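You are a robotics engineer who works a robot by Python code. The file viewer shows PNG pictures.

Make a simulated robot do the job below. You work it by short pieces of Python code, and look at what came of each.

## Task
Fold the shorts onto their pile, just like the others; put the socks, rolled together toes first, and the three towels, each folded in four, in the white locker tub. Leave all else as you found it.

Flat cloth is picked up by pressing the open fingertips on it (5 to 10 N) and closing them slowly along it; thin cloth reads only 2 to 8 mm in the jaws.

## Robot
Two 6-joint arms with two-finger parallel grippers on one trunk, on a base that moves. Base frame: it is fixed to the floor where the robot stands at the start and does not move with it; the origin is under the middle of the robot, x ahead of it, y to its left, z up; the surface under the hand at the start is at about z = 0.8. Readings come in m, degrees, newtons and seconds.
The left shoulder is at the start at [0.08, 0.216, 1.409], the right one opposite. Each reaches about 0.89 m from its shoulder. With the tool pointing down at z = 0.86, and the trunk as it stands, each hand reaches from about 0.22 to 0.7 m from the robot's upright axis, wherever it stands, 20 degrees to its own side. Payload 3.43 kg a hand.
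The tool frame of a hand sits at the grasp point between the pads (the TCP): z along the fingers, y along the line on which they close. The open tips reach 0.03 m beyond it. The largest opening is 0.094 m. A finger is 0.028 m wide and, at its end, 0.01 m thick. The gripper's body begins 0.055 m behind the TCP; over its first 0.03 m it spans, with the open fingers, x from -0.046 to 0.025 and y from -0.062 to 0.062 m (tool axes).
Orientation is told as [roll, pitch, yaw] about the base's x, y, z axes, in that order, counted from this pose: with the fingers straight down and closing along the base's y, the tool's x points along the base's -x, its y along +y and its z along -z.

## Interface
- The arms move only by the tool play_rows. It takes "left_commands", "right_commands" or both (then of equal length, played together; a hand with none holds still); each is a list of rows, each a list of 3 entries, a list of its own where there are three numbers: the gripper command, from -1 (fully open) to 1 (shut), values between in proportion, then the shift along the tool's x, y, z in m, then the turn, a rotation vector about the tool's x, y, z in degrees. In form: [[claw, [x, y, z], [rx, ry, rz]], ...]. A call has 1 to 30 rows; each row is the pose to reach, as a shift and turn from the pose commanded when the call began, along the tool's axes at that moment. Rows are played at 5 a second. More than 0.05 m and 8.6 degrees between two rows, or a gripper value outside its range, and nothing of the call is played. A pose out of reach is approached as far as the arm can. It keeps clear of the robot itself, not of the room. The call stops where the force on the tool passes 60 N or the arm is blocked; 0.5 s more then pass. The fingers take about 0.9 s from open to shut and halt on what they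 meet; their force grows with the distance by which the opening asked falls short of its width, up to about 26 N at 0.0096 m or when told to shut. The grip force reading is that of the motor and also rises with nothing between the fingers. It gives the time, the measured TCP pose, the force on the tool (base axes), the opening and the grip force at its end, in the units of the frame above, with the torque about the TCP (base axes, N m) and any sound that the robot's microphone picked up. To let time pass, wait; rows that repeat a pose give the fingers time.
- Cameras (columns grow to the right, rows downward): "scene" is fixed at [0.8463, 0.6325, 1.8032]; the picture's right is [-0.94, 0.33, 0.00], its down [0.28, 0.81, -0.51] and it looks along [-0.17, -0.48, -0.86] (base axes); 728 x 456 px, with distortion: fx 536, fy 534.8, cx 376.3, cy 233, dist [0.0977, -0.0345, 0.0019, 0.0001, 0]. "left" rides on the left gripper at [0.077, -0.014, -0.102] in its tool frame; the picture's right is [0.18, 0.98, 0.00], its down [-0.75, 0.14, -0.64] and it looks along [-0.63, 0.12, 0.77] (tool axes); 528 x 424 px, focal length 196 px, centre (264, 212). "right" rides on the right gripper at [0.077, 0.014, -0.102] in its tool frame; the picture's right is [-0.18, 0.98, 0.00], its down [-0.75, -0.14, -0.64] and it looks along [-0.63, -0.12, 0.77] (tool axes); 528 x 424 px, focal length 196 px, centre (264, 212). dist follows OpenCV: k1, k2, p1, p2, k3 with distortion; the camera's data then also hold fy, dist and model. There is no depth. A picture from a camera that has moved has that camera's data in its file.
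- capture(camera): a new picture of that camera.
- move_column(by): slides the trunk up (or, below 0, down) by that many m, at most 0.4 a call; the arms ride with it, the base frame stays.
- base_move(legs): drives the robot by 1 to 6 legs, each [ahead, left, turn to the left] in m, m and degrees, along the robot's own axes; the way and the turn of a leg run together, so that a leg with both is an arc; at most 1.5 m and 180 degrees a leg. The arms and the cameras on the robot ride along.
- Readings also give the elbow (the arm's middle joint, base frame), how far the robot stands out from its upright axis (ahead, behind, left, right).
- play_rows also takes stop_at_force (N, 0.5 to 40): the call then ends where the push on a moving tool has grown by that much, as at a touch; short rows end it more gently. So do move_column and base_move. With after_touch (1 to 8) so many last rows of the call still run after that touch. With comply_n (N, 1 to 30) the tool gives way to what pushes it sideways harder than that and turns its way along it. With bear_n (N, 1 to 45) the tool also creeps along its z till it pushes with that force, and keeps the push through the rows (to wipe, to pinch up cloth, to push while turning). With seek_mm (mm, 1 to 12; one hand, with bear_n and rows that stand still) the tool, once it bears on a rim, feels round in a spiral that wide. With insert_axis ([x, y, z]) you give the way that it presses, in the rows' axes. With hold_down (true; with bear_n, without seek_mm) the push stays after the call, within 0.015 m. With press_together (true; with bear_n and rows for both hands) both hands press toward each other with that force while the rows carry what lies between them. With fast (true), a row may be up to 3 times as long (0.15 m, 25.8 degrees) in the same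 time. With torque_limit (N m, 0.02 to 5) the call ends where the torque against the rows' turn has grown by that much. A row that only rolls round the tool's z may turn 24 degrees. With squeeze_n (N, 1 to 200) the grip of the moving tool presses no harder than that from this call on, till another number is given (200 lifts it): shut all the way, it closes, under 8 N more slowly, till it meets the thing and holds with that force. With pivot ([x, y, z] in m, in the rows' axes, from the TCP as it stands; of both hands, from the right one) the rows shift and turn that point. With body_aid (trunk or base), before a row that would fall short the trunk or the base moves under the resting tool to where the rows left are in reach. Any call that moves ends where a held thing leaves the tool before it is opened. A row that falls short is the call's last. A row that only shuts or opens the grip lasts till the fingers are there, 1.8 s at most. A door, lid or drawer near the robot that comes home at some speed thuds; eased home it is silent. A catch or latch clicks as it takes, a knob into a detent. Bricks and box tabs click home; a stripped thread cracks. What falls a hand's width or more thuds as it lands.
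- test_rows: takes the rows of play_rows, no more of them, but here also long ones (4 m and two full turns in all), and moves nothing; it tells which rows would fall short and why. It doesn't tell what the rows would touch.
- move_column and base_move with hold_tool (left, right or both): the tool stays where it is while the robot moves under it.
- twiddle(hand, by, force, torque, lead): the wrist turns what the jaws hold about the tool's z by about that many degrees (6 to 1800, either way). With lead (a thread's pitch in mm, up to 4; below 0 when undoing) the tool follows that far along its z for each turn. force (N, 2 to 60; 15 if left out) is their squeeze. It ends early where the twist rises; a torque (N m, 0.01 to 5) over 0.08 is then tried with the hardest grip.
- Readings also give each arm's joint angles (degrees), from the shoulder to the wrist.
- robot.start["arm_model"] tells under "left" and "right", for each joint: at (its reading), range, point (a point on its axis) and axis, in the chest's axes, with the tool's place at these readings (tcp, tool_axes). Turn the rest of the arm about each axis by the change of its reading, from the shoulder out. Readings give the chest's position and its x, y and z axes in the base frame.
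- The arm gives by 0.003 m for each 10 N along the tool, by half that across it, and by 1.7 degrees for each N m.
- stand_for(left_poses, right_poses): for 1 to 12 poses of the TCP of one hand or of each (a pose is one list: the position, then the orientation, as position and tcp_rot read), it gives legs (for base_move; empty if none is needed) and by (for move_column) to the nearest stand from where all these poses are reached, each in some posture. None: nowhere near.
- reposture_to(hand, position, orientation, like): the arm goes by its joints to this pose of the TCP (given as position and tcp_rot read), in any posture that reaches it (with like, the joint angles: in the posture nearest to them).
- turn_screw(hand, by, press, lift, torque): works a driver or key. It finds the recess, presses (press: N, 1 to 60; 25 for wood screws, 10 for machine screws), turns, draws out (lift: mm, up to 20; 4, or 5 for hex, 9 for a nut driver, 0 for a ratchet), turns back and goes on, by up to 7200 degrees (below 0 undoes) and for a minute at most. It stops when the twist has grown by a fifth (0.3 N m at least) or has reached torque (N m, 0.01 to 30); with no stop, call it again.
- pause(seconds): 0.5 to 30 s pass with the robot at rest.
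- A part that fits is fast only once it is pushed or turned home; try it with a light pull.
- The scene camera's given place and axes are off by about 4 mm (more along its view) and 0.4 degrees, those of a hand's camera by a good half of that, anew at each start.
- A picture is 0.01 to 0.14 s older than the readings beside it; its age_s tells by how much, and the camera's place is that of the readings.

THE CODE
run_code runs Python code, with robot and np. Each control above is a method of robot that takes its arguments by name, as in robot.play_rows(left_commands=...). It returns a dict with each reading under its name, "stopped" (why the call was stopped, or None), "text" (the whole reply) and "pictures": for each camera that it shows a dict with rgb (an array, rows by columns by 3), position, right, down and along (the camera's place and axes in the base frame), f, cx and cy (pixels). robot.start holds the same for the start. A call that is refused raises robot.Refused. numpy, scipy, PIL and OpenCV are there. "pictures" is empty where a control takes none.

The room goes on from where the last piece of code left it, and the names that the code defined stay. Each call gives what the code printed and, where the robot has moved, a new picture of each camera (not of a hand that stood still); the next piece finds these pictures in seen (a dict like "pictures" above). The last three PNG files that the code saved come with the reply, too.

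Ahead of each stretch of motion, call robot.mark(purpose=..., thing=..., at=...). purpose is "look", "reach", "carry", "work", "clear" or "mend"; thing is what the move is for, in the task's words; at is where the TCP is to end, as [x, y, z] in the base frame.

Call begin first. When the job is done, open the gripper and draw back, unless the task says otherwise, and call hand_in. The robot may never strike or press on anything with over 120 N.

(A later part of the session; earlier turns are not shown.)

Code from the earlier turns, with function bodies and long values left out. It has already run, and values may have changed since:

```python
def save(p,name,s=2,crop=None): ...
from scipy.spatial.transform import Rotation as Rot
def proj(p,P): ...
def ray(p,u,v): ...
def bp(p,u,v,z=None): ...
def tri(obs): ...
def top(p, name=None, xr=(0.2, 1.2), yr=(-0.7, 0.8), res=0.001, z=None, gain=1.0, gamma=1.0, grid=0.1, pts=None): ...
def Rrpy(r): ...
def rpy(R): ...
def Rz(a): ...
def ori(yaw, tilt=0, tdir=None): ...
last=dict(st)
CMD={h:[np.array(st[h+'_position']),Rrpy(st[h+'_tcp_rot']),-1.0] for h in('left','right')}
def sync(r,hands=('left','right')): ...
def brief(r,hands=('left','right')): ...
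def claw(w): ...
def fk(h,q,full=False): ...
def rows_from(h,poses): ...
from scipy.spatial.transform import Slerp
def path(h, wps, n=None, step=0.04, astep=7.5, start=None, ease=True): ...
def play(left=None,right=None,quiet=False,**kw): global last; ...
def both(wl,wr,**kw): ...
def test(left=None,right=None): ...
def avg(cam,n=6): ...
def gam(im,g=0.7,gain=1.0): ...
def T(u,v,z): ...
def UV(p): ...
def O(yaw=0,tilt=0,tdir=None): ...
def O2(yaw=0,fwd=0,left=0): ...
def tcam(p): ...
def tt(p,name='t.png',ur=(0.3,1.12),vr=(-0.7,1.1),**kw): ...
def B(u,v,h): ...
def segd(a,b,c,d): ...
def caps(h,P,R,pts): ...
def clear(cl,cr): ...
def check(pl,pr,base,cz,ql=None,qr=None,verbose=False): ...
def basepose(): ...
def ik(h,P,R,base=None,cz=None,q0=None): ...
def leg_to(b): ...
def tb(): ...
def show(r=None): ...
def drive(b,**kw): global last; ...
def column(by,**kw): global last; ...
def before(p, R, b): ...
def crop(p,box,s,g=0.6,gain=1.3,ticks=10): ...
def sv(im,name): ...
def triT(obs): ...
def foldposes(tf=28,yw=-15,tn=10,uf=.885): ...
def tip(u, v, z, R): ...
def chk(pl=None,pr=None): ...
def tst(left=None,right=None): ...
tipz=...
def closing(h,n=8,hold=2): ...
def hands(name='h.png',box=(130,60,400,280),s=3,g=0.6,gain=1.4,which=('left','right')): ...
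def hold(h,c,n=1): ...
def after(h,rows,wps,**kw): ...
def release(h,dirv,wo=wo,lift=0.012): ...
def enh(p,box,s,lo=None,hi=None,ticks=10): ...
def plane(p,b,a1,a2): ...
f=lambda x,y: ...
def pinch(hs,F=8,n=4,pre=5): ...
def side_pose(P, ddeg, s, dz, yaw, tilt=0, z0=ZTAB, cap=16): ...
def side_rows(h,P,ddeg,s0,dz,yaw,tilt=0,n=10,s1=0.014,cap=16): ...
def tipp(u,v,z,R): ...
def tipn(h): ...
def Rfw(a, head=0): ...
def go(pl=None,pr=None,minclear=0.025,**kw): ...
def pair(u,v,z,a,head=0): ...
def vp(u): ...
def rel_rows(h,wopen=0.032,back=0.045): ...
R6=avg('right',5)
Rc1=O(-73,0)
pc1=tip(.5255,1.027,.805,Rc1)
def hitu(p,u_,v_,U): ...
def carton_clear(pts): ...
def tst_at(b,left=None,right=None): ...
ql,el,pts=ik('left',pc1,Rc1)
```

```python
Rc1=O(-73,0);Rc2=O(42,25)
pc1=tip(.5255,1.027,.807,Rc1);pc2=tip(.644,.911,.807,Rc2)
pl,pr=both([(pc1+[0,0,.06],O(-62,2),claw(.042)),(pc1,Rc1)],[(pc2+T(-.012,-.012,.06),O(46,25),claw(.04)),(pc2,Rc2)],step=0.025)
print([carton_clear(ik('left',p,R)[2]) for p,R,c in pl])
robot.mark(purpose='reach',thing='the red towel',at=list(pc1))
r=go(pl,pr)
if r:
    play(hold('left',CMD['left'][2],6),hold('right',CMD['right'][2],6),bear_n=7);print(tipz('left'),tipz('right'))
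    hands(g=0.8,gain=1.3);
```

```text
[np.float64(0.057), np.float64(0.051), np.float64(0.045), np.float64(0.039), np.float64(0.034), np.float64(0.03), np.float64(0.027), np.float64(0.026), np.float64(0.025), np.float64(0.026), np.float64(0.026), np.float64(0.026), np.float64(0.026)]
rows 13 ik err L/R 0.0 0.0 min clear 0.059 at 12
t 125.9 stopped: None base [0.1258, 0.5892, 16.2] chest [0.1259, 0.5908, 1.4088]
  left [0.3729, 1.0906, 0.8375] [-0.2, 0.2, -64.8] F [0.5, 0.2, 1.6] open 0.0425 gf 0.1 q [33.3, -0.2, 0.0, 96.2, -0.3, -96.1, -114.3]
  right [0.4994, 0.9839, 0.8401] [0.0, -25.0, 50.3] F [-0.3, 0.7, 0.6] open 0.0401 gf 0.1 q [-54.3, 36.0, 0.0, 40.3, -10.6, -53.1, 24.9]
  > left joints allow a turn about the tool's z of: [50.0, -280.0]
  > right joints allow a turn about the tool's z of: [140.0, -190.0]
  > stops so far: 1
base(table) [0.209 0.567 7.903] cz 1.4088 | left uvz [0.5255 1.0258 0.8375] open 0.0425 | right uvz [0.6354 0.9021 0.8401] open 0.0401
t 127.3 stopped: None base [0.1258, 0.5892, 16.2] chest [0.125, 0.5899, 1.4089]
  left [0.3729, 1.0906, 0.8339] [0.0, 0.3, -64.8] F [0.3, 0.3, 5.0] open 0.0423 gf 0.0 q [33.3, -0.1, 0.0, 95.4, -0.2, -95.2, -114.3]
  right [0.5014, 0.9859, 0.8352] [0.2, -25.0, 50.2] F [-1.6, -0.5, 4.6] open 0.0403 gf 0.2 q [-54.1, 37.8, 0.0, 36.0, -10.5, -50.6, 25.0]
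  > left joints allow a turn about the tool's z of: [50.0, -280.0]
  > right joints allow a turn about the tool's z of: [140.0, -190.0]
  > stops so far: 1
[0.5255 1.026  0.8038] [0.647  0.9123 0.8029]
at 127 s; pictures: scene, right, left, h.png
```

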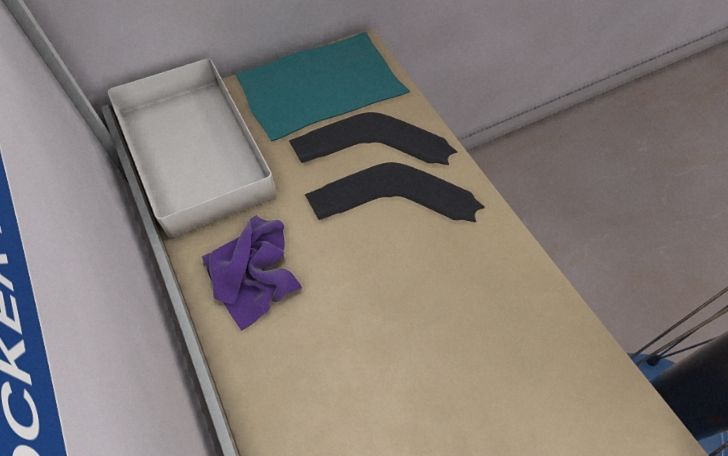

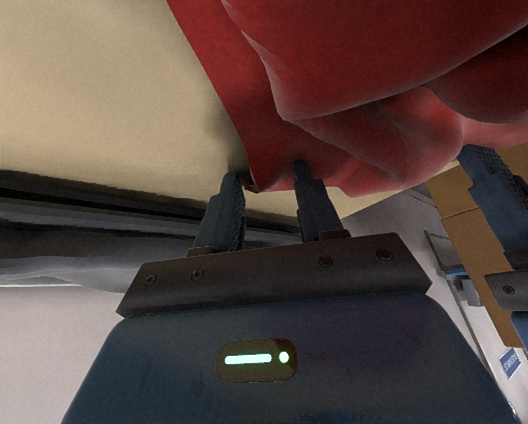

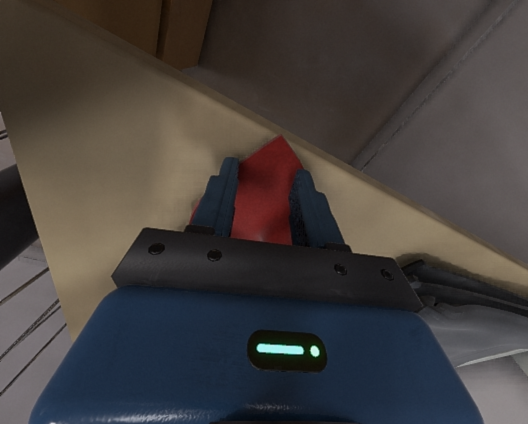

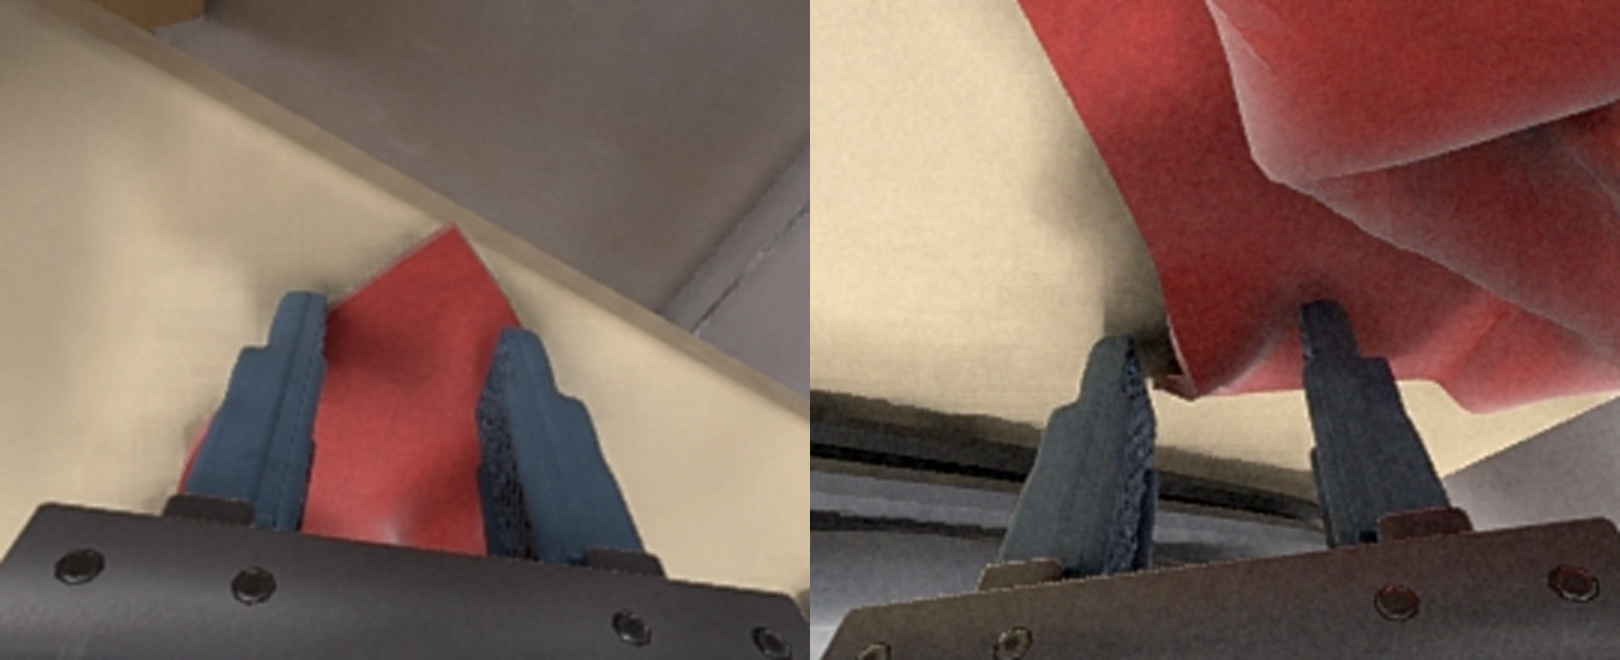

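```python
def close_rows(h,ws=(0.031,0.02)):
    p,R,c=CMD[h];return [(p,R,claw(x)) for x in ws]+[(p,R,1.0)]
robot.mark(purpose='work',thing='the red towel',at=list(CMD['left'][0]))
play(close_rows('left'),close_rows('right'),bear_n=7);show()
hands(g=0.8,gain=1.3);
```

```text
t 133.7 stopped: None base [0.1258, 0.5892, 16.2] chest [0.1248, 0.5897, 1.4088]
  left [0.373, 1.0909, 0.8342] [0.2, 0.0, -64.8] F [0.3, 0.7, 6.8] open 0.0019 gf 2.1 q [33.5, -0.1, 0.0, 95.4, 0.1, -95.1, -114.4]
  right [0.5017, 0.9879, 0.8349] [0.3, -25.2, 50.0] F [-2.0, 1.3, 7.7] open 0.0041 gf 25.9 q [-54.2, 38.4, 0.0, 34.7, -10.8, -49.7, 25.6]
  > left joints allow a turn about the tool's z of: [50.0, -280.0]
  > right joints allow a turn about the tool's z of: [140.0, -190.0]
  > stops so far: 1
base(table) [0.208 0.566 7.903] cz 1.4088 | left uvz [0.5257 1.0261 0.8342] open 0.0019 | right uvz [0.6383 0.9057 0.8349] open 0.0041
at 134 s; pictures: scene, right, left, h.png
```

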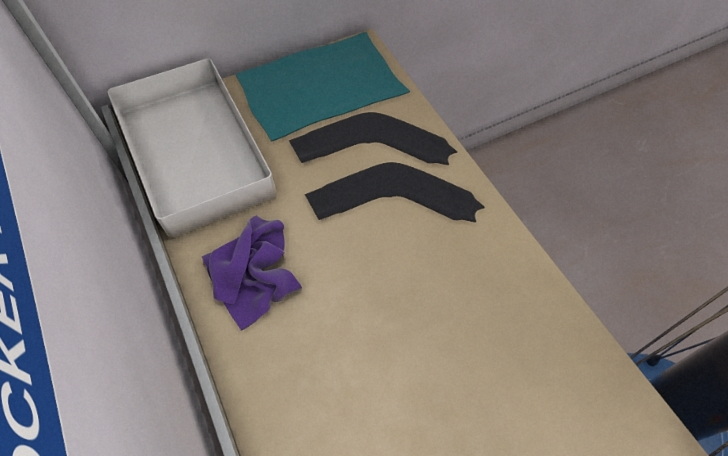

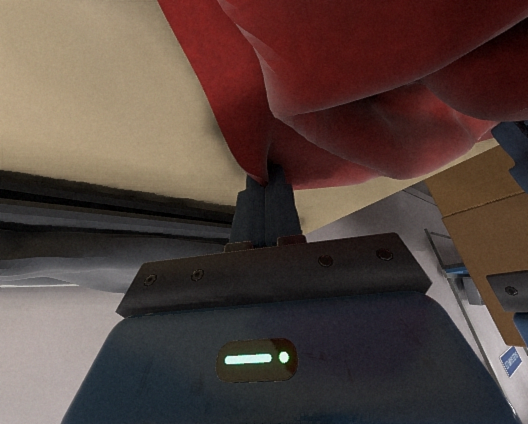

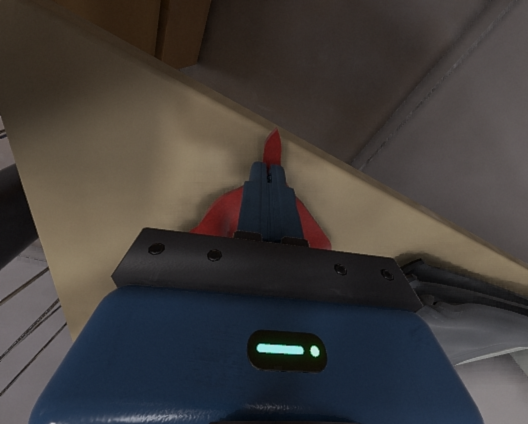

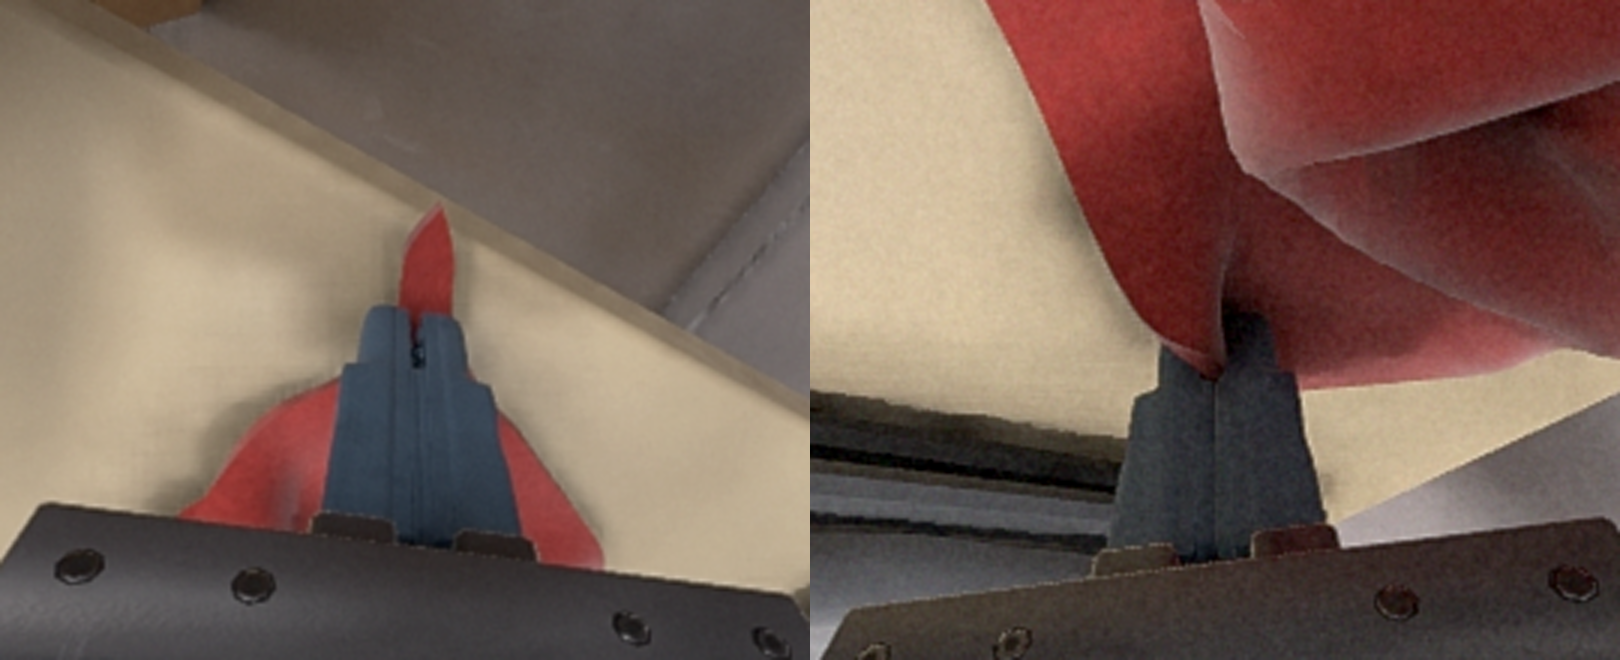

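```python
r=play(left=hold('left',1.0,2),squeeze_n=20);print(r['text'][-400:])
```

```text
t 134.4 stopped: None base [0.1258, 0.5892, 16.2] chest [0.1248, 0.5897, 1.4088]
  left [0.3731, 1.0909, 0.8341] [0.4, 0.1, -64.8] F [0.5, 1.1, 7.5] open 0.0 gf 20.2 q [33.5, -0.2, 0.0, 95.5, 0.1, -94.9, -114.4]
  > left joints allow a turn about the tool's z of: [50.0, -280.0]
  > stops so far: 1
4, 0.0, 34.6, -10.8, -49.7, 25.6]
right_elbow: [0.348, 0.645, 1.148]
left joints allow a turn about the tool's z of: [50.0, -280.0]
trunk travel left (down, up): [-0.74, 0.1]
robot x, y, heading: [0.1258, 0.5892, 16.2]
stands out: [0.5, 0.4, 0.51, 0.35]
chest position: [0.1248, 0.5897, 1.4088]
chest axes: [[0.9605, 0.2782, 0.001], [-0.2782, 0.9605, 0.0006], [-0.0008, -0.0009, 1.0]]
stops so far: 1
at 134 s; pictures: scene
```

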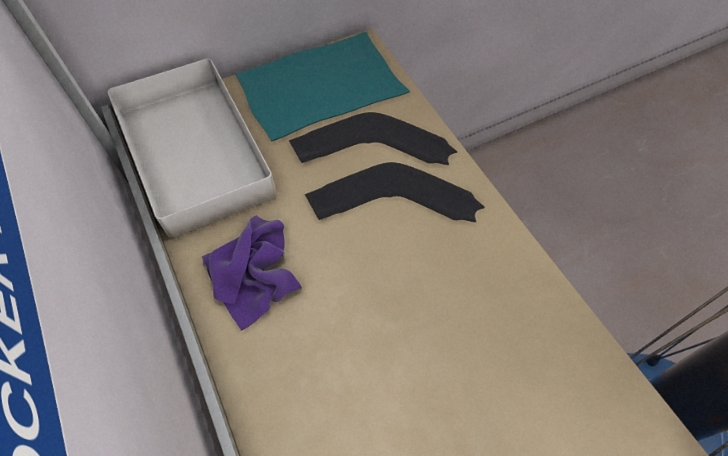

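```python
print(tipn('left'),tipn('right'))
def mkpair(Rl0,Rr0):
    # Rl0,Rr0: hand orientations for a pair line along v (left hand at +v), no extra lean
    def f(u,v,z,sep,head=0,a=0,a2=None):
        M=Rz(head);d=M@np.array([0,sep/2,0])
        Rl=Rfw(a,head)@M@Rl0;Rr_=Rfw(a if a2 is None else a2,head)@M@Rr0
        return (tipp(u+d[0],v+d[1],z,Rl),Rl,1.0),(tipp(u-d[0],v-d[1],z,Rr_),Rr_,1.0)
    return f
h0=46.5
PR=mkpair(Rz(-h0)@CMD['left'][1],Rz(-h0)@CMD['right'][1])
K=[PR(.585,.955,.85,.172,43,5,0),PR(.59,.88,.96,.185,30,22,4),PR(.63,.76,1.10,.19,15,42,20),PR(.69,.62,1.215,.19,8,55,32)]
pl,pr=both([k[0] for k in K],[k[1] for k in K],step=0.03,astep=6)
print([carton_clear(ik('left',p,R)[2]) for p,R,c in pl[:8]])
robot.mark(purpose='carry',thing='the red towel',at=list(K[-1][0][0]))
r=go(pl,pr)
if r: hands(box=(0,0,528,424),s=1.5,g=.8,gain=1.3);
```

```text
[0.526  1.0262 0.8041] [0.6476 0.9143 0.8079]
[np.float64(0.028), np.float64(0.029), np.float64(0.034), np.float64(0.039), np.float64(0.048), np.float64(0.059), np.float64(0.07), np.float64(0.078)]
NOT PLAYED: left hand would fall short: row 10, 11, 12, 13, 14, 15, 16, 17, 18, 19 (row 10: joint 3 at its end (1 is at the shoulder); short by 0.009 m and 1.0 degrees; the last pose is in reach with the trunk moved by 0.05 m; with body_aid the robot looks for a place from which the rows are in reach)
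right hand would fall short: row 17, 18, 19 (row 17: joint 3 at its end (1 is at the shoulder); short by 0.008 m and 1.0 degrees; no clear posture reaches the last pose from here; it does with the base -0.071
at 134 s; pictures: scene
```

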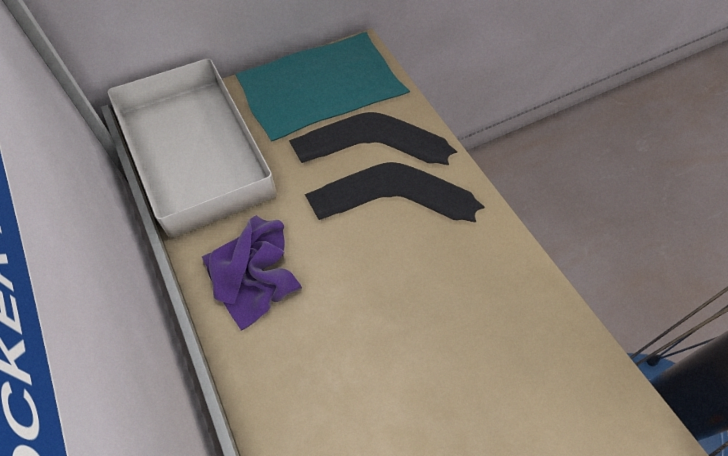

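```python
K=[PR(.585,.955,.85,.172,43,5,0),PR(.60,.86,.94,.185,30,16,2),PR(.635,.70,1.02,.19,15,28,12),PR(.72,.56,1.12,.19,8,43,25),PR(.82,.50,1.215,.19,8,54,34)]
pl,pr=both([k[0] for k in K],[k[1] for k in K],step=0.03,astep=6)
robot.mark(purpose='carry',thing='the red towel',at=list(K[-1][0][0]))
r=go(pl,pr)
if r: hands(box=(0,0,528,424),s=1.5,g=.8,gain=1.3);
```

```text
rows 24 ik err L/R 0.0 0.0 min clear 0.06 at 0
t 139.8 stopped: None base [0.1258, 0.5892, 16.2] chest [0.1258, 0.5909, 1.4088]
  left [0.6914, 0.6974, 1.228] [50.0, 23.5, -92.5] F [2.0, 2.5, -0.6] open 0.0 gf 20.3 q [-39.6, 29.5, 0.0, 115.2, -31.1, -96.9, -97.9]
  right [0.7417, 0.5148, 1.2297] [4.9, -58.9, 8.5] F [0.1, 1.4, -1.3] open 0.0041 gf 25.5 q [4.2, 16.0, 0.0, 136.4, 1.9, -93.4, 1.9]
  > left joints allow a turn about the tool's z of: [70.0, -270.0]
  > right joints allow a turn about the tool's z of: [170.0, -170.0]
  > stops so far: 1
base(table) [0.209 0.567 7.903] cz 1.4088 | left uvz [0.7843 0.591  1.228 ] open 0.0 | right uvz [0.8079 0.403  1.2297] open 0.0041
at 140 s; pictures: scene, right, left, h.png
```

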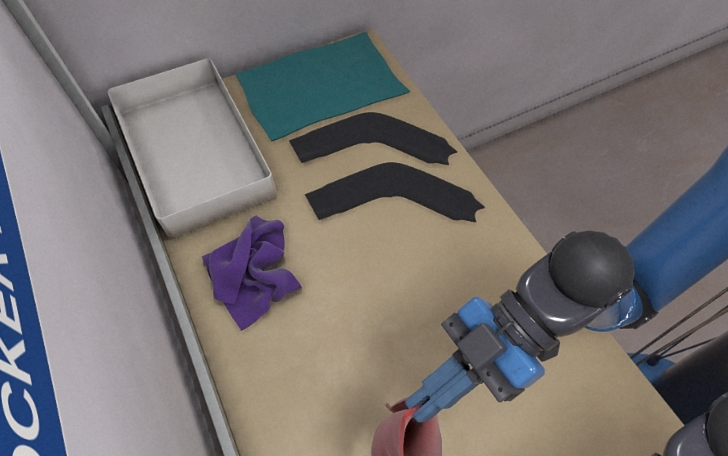

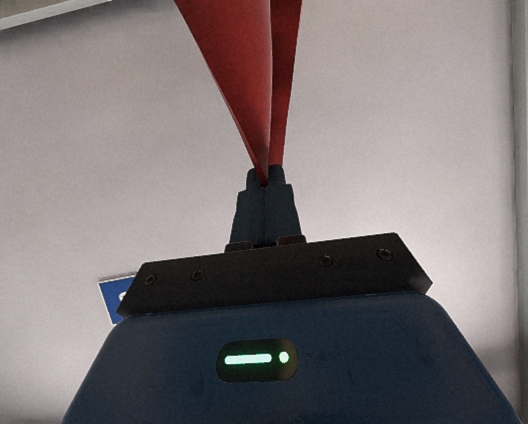

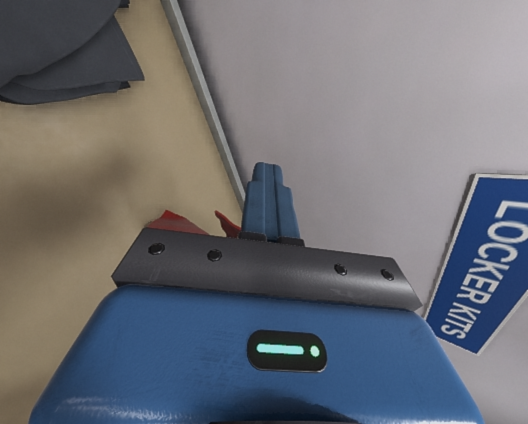

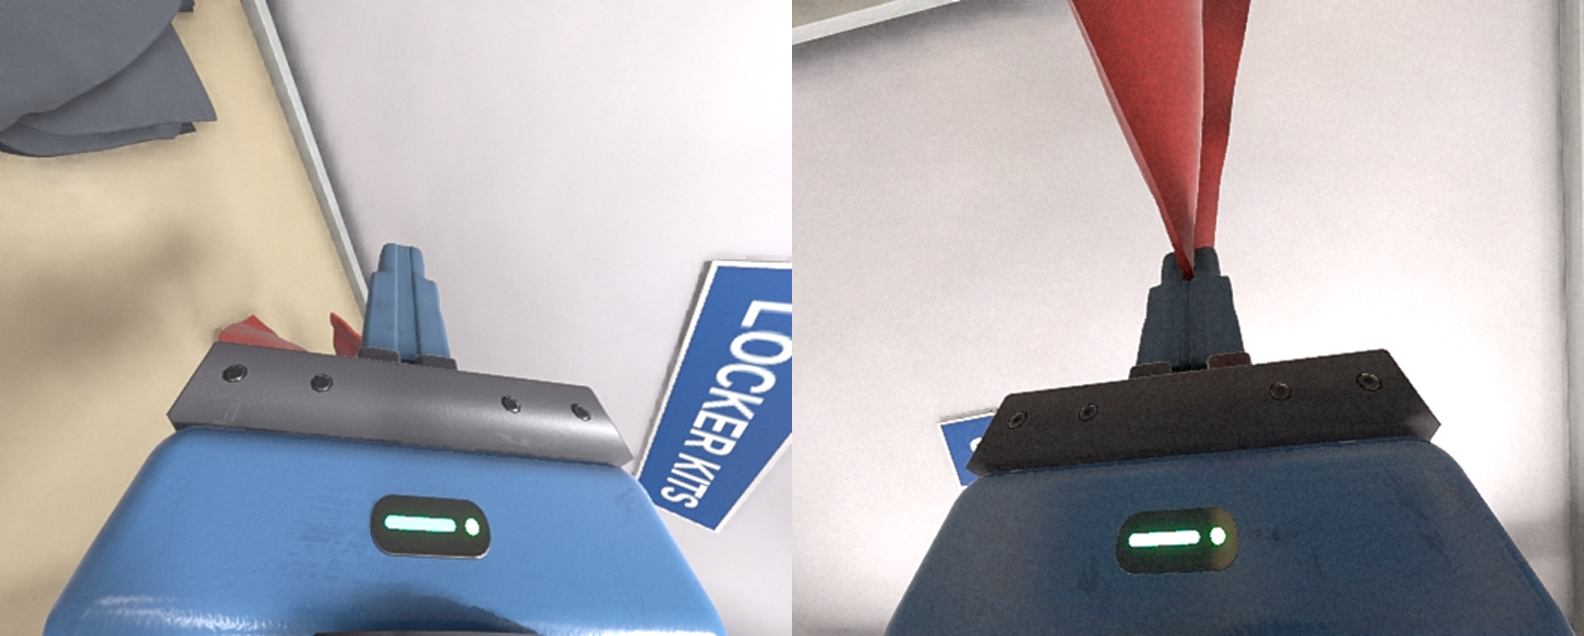

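```python
robot.mark(purpose='mend',thing='the red towel',at=list(T(.70,.47,1.06)))
drive(B(.14,.42,5))
print(tipn('right'))
Rv=O(-70,50,-70)
pl=path('left',[(T(.70,.47,1.07),Rv,claw(.07))])
r=go(pl,None,squeeze_n=200)
S=avg('scene',4);Ll=avg('left',4)
sv(crop(S,(280,150,560,456),3.5,.8,1.3,20),'a.png');sv(crop(Ll,(0,0,528,300),2.8,.8,1.3,20),'b.png')
```

```text
t 143.2 stopped: None base [0.0791, 0.4373, 13.2] chest [0.078, 0.4341, 1.4088]
  left [0.6479, 0.513, 1.2281] [50.0, 23.6, -95.3] F [1.4, -0.3, -0.5] open 0.0 gf 20.2 q [-39.6, 29.4, 0.0, 115.2, -31.1, -96.9, -97.9]
  right [0.6894, 0.3286, 1.2297] [5.2, -58.9, 5.5] F [1.6, 1.0, -0.3] open 0.0041 gf 25.4 q [4.1, 16.1, 0.0, 136.4, 1.9, -93.4, 2.0]
  > stops so far: 1
base(table) [0.139 0.418 5.094] cz 1.4088 | left uvz [0.7148 0.4147 1.2281] open 0.0 | right uvz [0.7294 0.2263 1.2297] open 0.0041
[0.7551 0.2278 1.2143]
rows 13 ik err L/R 0.0 0.0 min clear 0.082 at 0
t 147.3 stopped: None base [0.0792, 0.4376, 13.3] chest [0.0785, 0.4367, 1.4088]
  left [0.6257, 0.567, 1.07] [-0.3, -50.2, -61.7] F [0.1, 0.0, 0.1] open 0.07 gf 0.1 q [-8.1, 18.9, 0.0, 100.5, 45.2, -93.2, -53.4]
  > left joints allow a turn about the tool's z of: [110.0, -220.0]
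  > stops so far: 1
base(table) [0.14  0.421 5.118] cz 1.4088 | left uvz [0.7006 0.4713 1.07  ] open 0.07 | right uvz [0.7304 0.2287 1.2296] open 0.0041
at 150 s; pictures: scene, right, left, a.png, b.png
```

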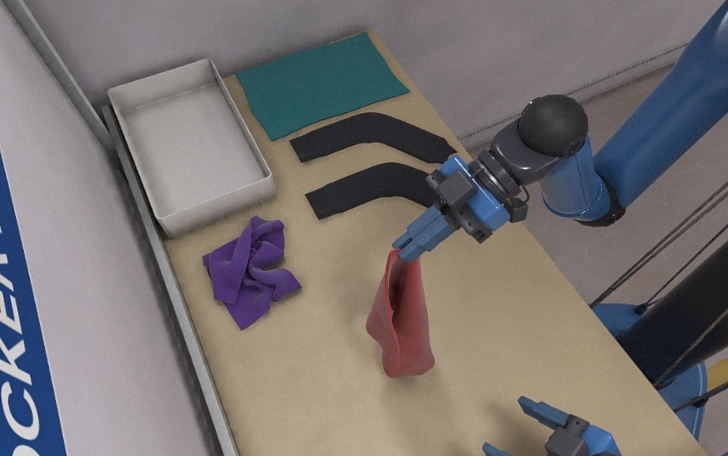

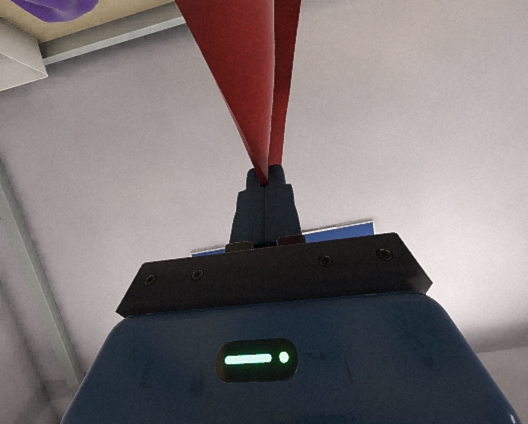

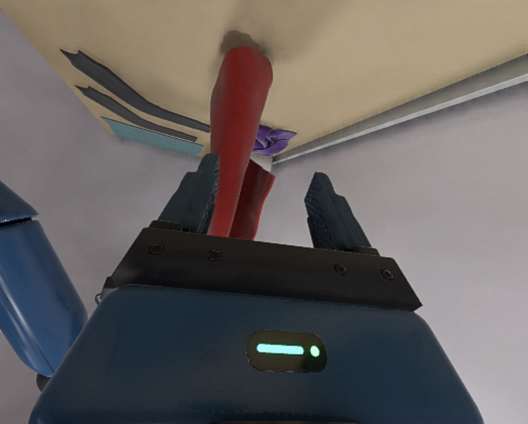

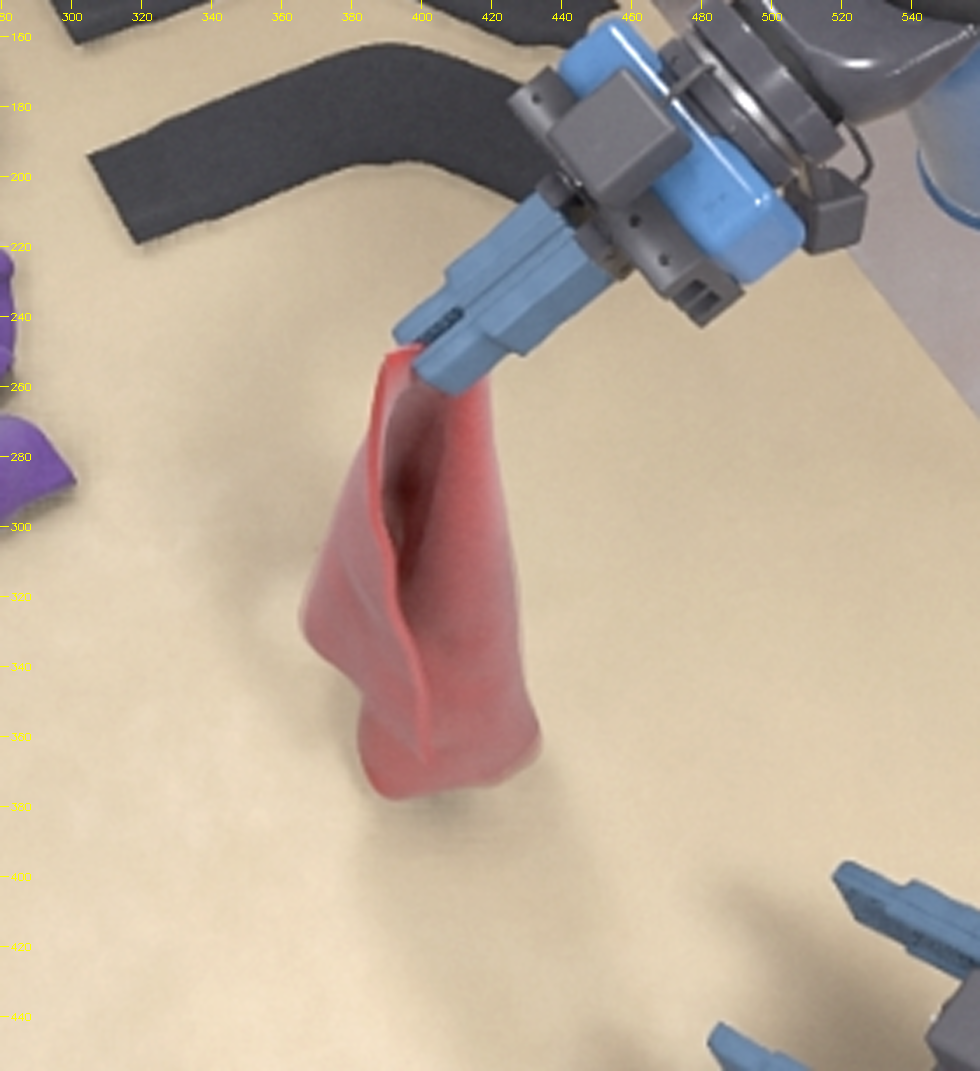

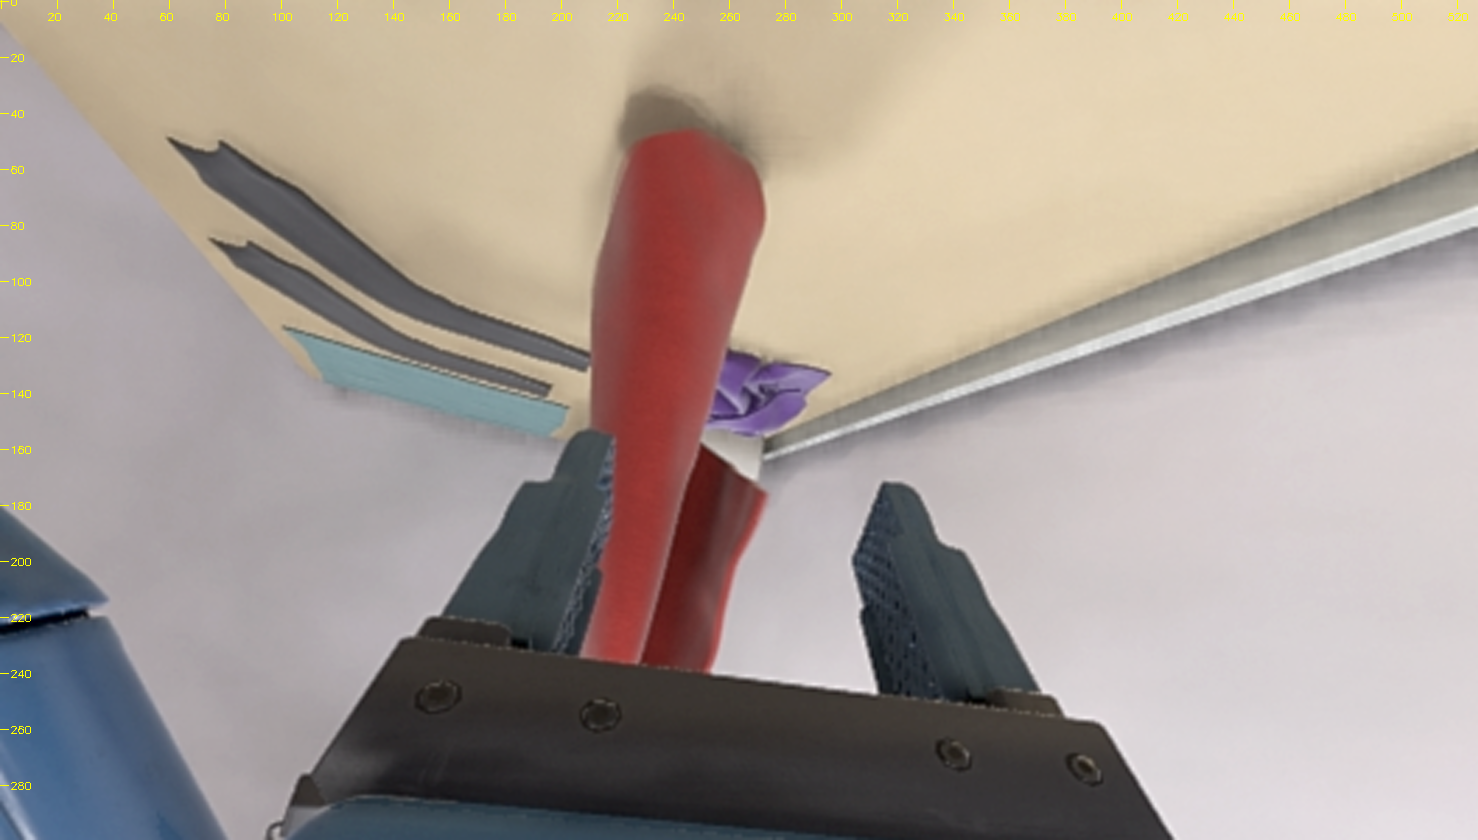

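```python
print('corner',triT([(S,401,367),(Ll,273,175)]))
def epi(p,uv,q,zs):
    return [(z,tuple(np.round(proj(q,bp(p,*uv,z)),1)),UV(bp(p,*uv,z)).round(3)) for z in zs]
for x in epi(S,(400,345),Ll,[1.0,1.02,1.04,1.06]): print(x)
for x in epi(S,(393,320),Ll,[1.06,1.08,1.1]): print(x)
for x in epi(S,(367,330),Ll,[.92,.94,.96,.98]): print(x)
print(tipn('right'),UV(bp(Ll,243,46,.81)))
```

```text
corner (array([0.7869, 0.3098, 1.0153]), [0.0019, 0.0019])
(1.0, (np.float64(253.2), np.float64(166.1)), array([0.767, 0.274, 1.   ]))
(1.02, (np.float64(255.0), np.float64(177.9)), array([0.771, 0.28 , 1.02 ]))
(1.04, (np.float64(256.8), np.float64(189.9)), array([0.775, 0.286, 1.04 ]))
(1.06, (np.float64(258.7), np.float64(202.1)), array([0.779, 0.292, 1.06 ]))
(1.06, (np.float64(245.4), np.float64(201.1)), array([0.77 , 0.254, 1.06 ]))
(1.08, (np.float64(247.3), np.float64(212.6)), array([0.775, 0.26 , 1.08 ]))
(1.1, (np.float64(249.3), np.float64(224.4)), array([0.779, 0.267, 1.1  ]))
(0.92, (np.float64(254.4), np.float64(135.9)), array([0.789, 0.202, 0.92 ]))
(0.94, (np.float64(255.7), np.float64(145.0)), array([0.792, 0.209, 0.94 ]))
(0.96, (np.float64(257.1), np.float64(154.3)), array([0.795, 0.216, 0.96 ]))
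(0.98, (np.float64(258.5), np.float64(163.8)), array([0.798, 0.222, 0.98 ]))
[0.7561 0.2301 1.2142] [0.72236183 0.26658758 0.81      ]
at 150 s; pictures: none, as the robot has not moved
```

```python
Rg=O(-88,66,-88)
pg=tipp(.790,.277,1.017,Rg)
pl=path('left',[(pg-Rg[:,2]*0.07,Rg,claw(.044)),(pg,Rg)],step=0.025)
robot.mark(purpose='reach',thing='the red towel',at=list(pg))
r=go(pl,None)
S=avg('scene',3);Ll=avg('left',3)
sv(crop(S,(340,230,520,456),4,.8,1.3,20),'a.png');sv(crop(Ll,(130,40,400,260),4,.8,1.3,20),'b.png')
```

```text
rows 9 ik err L/R 0.0 0.0 min clear 0.138 at 8
t 152.6 stopped: None base [0.0792, 0.4376, 13.3] chest [0.0788, 0.4361, 1.4088]
  left [0.7374, 0.4151, 1.029] [0.0, -66.3, -79.9] F [-1.9, 0.7, -0.4] open 0.044 gf 0.1 q [-19.5, 47.3, 0.0, 35.2, 67.5, -72.1, -90.5]
  > left joints allow a turn about the tool's z of: [80.0, -260.0]
  > stops so far: 1
base(table) [0.141 0.42  5.118] cz 1.4088 | left uvz [0.7893 0.305  1.029 ] open 0.044 | right uvz [0.7305 0.2281 1.2294] open 0.0041
at 154 s; pictures: scene, left, a.png, b.png
```

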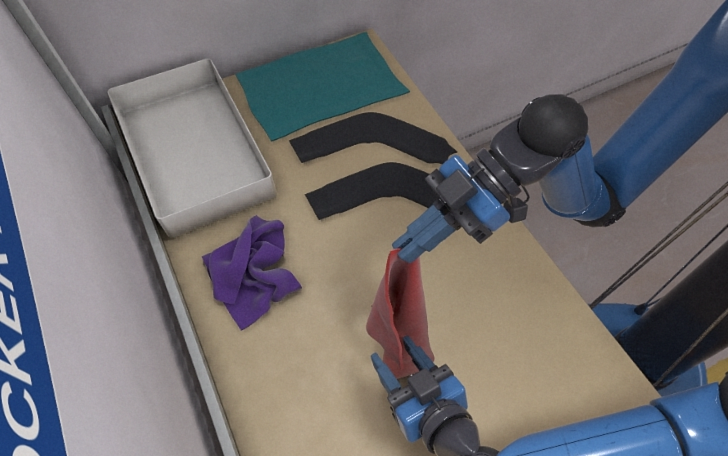

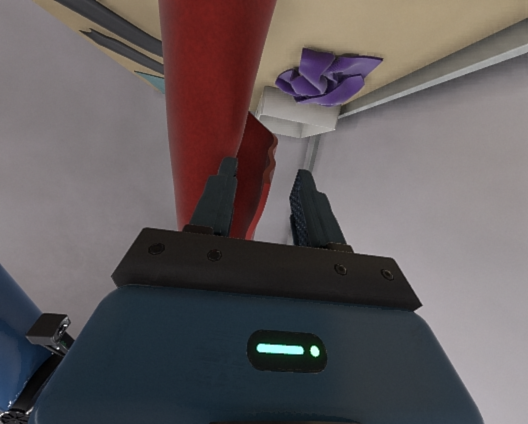

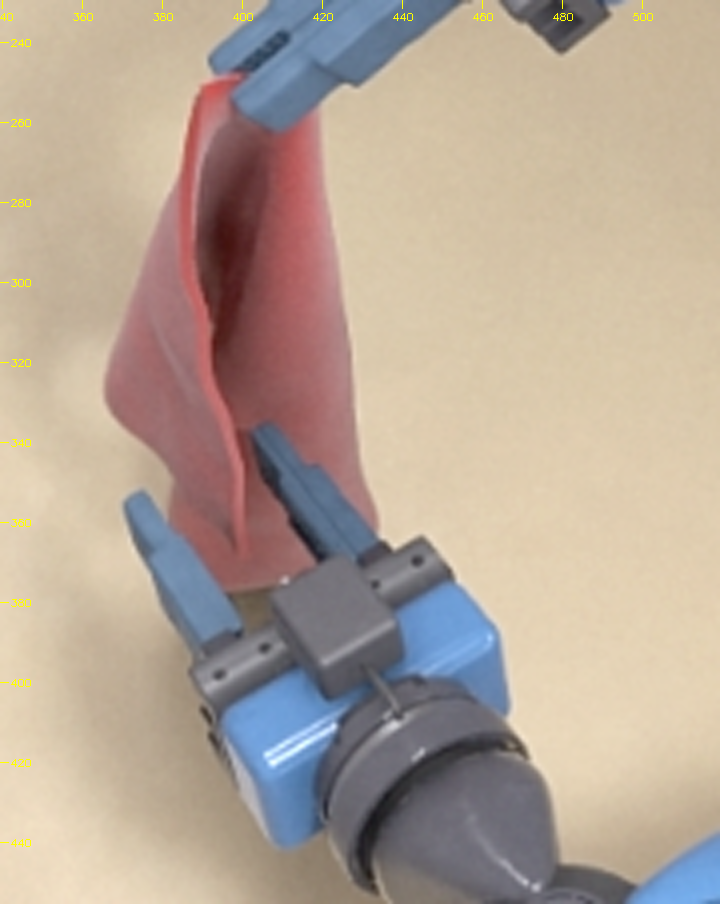

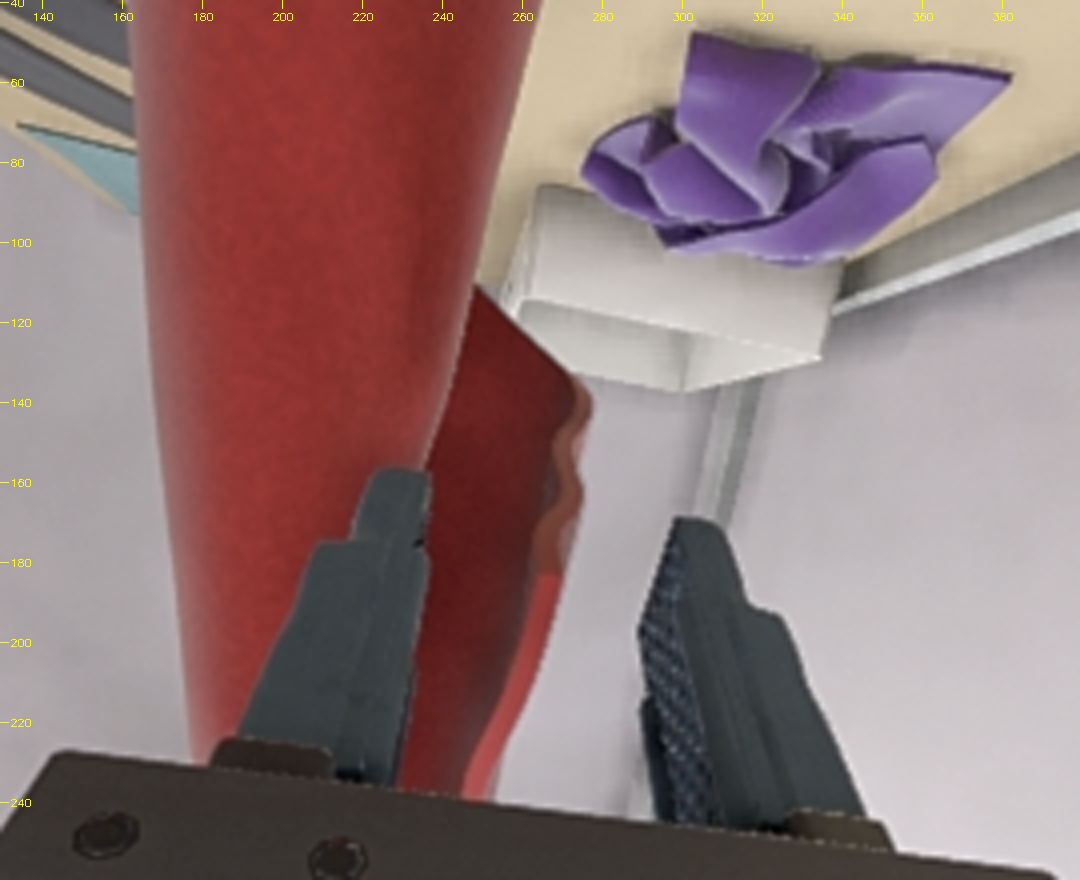

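```python
p,R,c=CMD['left']
robot.mark(purpose='work',thing='the red towel',at=list(p))
play(left=[(p+T(0,-.003,-.004),R,c),(p+T(0,-.003,-.004),R,1.0)],squeeze_n=22);show()
print(rpy(Rfw(-34,8-2.8)@CMD['right'][1]))
PR=mkpair(O(-90,0),O(-5,25))
def zlay(C,psi,sep=.205):
    d=np.array([np.cos(np.radians(psi)),np.sin(np.radians(psi))])
    return lambda s,z,a,a2,sep=sep,lat=0: PR(C[0]+s*d[0]-lat*d[1],C[1]+s*d[1]+lat*d[0],z,sep,psi,a,a2)
for C,psi in[((.68,.26),25),((.70,.30),20)]:
  Z=zlay(C,psi)
  K=[Z(.15,1.22,55,33),Z(.13,1.16,50,27),Z(0,1.06,35,12),Z(-.125,.97,24,5),Z(-.02,.93,10,0),Z(.068,.82,-5,-5)]
  for b in[basepose(),B(.13,.28,10)]:
    o=check([k[0] for k in K],[k[1] for k in K],b,1.4088,last['left_joint angles'],last['right_joint angles'])
    print(C,psi,[(a,b_,float(c)) for a,b_,c in o],tst_at(b,[k[0] for k in K],[k[1] for k in K])[:200])
```

```text
t 155.6 stopped: None base [0.0792, 0.4376, 13.3] chest [0.0786, 0.4365, 1.4088]
  left [0.7379, 0.4127, 1.0249] [-0.4, -66.3, -79.4] F [-0.3, 1.0, 0.6] open 0.0071 gf 21.2 q [-19.8, 48.1, 0.0, 32.8, 67.9, -71.3, -91.7]
  > left joints allow a turn about the tool's z of: [80.0, -260.0]
  > stops so far: 1
base(table) [0.14  0.421 5.112] cz 1.4088 | left uvz [0.7895 0.3025 1.0249] open 0.0071 | right uvz [0.7304 0.2286 1.2296] open 0.0041
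[  0.30159094 -25.07547929   8.92609049]
(0.68, 0.26) 25 [(0.0, 0.0, 0.081), (0.0, 0.0, 0.077), (0.0, 0.0, 0.066), (0.0, 0.0, 0.045), (0.0, 0.0, 0.089), (0.0, 0.0, 0.096)] left hand would fall short: row 4 (row 4: the arm would meet the robot's body; short by 0.09 m and 7.0 degrees; another posture of the arm reaches the last pose; with body_aid the robot looks for a pl
(0.68, 0.26) 25 [(0.0, 0.0, 0.087), (0.0, 0.0, 0.086), (0.0, 0.0, 0.087), (0.0, 0.0, 0.084), (0.0, 0.0, 0.093), (0.0, 0.0, 0.096)] every row is in reach
(0.7, 0.3) 20 [(0.0, 0.0, 0.087), (0.0, 0.0, 0.085), (0.0, 0.0, 0.08), (0.0, 0.0, 0.071), (0.0, 0.0, 0.093), (2.5, 0.0, 0.096)] left hand would fall short: row 6 (row 6: the arm is stretched; short by 0.003 m and 0.0 degrees; the last pose is in reach with the trunk moved by -0.15 m; with body_aid the robot looks for a place f
(0.7, 0.3) 20 [(0.0, 0.0, 0.087), (0.0, 0.0, 0.086), (0.0, 0.0, 0.086), (0.0, 0.0, 0.088), (0.0, 0.0, 0.093), (0.0, 0.0, 0.096)] every row is in reach
at 157 s; pictures: scene, left
```

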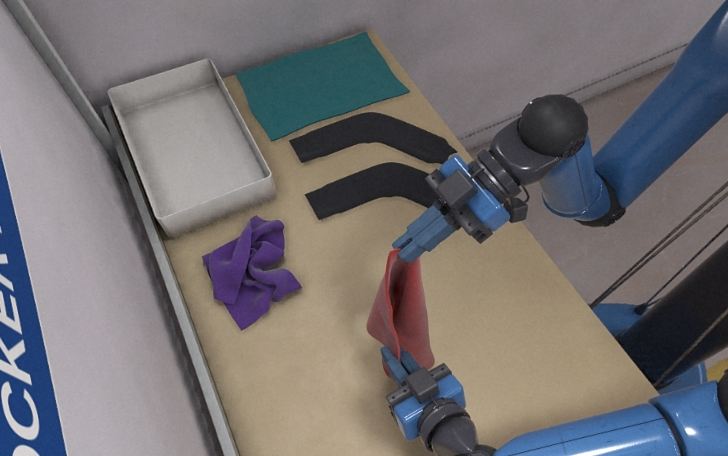

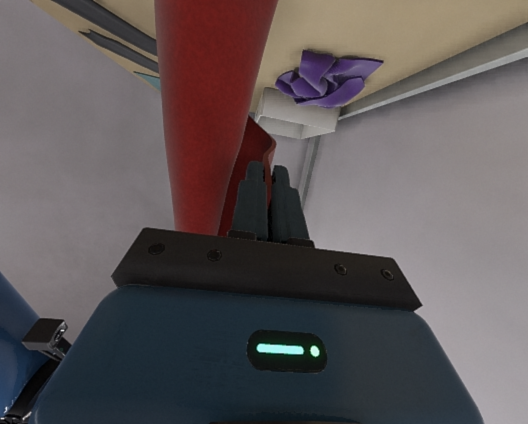

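```python
k=PR(.745,.33,1.215,.205,18,55,33)
Rm=Rot.from_matrix(np.array([CMD['left'][1],k[0][1]]));Rm=Slerp([0,1],Rm)(0.45).as_matrix()
pl,pr=both([(tipp(.765,.375,1.075,Rm),Rm,1.0),k[0]],[k[1]],step=0.03,astep=7)
print([round(float(np.linalg.norm((a[0]+a[1][:,2]*.03)-(b[0]+b[1][:,2]*.03))),3) for a,b in zip(pl,pr)])
robot.mark(purpose='work',thing='the red towel',at=list(k[0][0]))
r=go(pl,pr)
if r:
    S=avg('scene',3);sv(crop(S,(300,200,600,456),3.5,.8,1.3,20),'a.png');hands(box=(0,0,528,424),s=1.5,g=.8,gain=1.3);
```

```text
[0.208, 0.207, 0.206, 0.205, 0.204, 0.201, 0.197, 0.195, 0.194, 0.194, 0.197, 0.201, 0.205]
rows 13 ik err L/R 0.0 0.0 min clear 0.087 at 12
t 160.3 stopped: None base [0.0792, 0.4376, 13.3] chest [0.0786, 0.4365, 1.4088]
  left [0.6224, 0.5155, 1.2323] [54.8, 0.0, -63.9] F [3.1, 0.7, -1.6] open 0.007 gf 20.2 q [-44.8, 30.1, 0.0, 114.4, -44.9, -102.4, -59.9]
  right [0.7124, 0.3324, 1.2306] [5.4, -57.7, 17.3] F [1.0, 2.0, 0.2] open 0.0041 gf 25.6 q [10.5, 20.1, 0.0, 130.5, 17.6, -94.3, -6.7]
  > left joints allow a turn about the tool's z of: [110.0, -230.0]
  > right joints allow a turn about the tool's z of: [180.0, -160.0]
  > stops so far: 1
base(table) [0.14  0.421 5.112] cz 1.4088 | left uvz [0.6899 0.4209 1.2323] open 0.007 | right uvz [0.7527 0.2267 1.2306] open 0.0041
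at 162 s; pictures: scene, right, left, a.png, h.png
```

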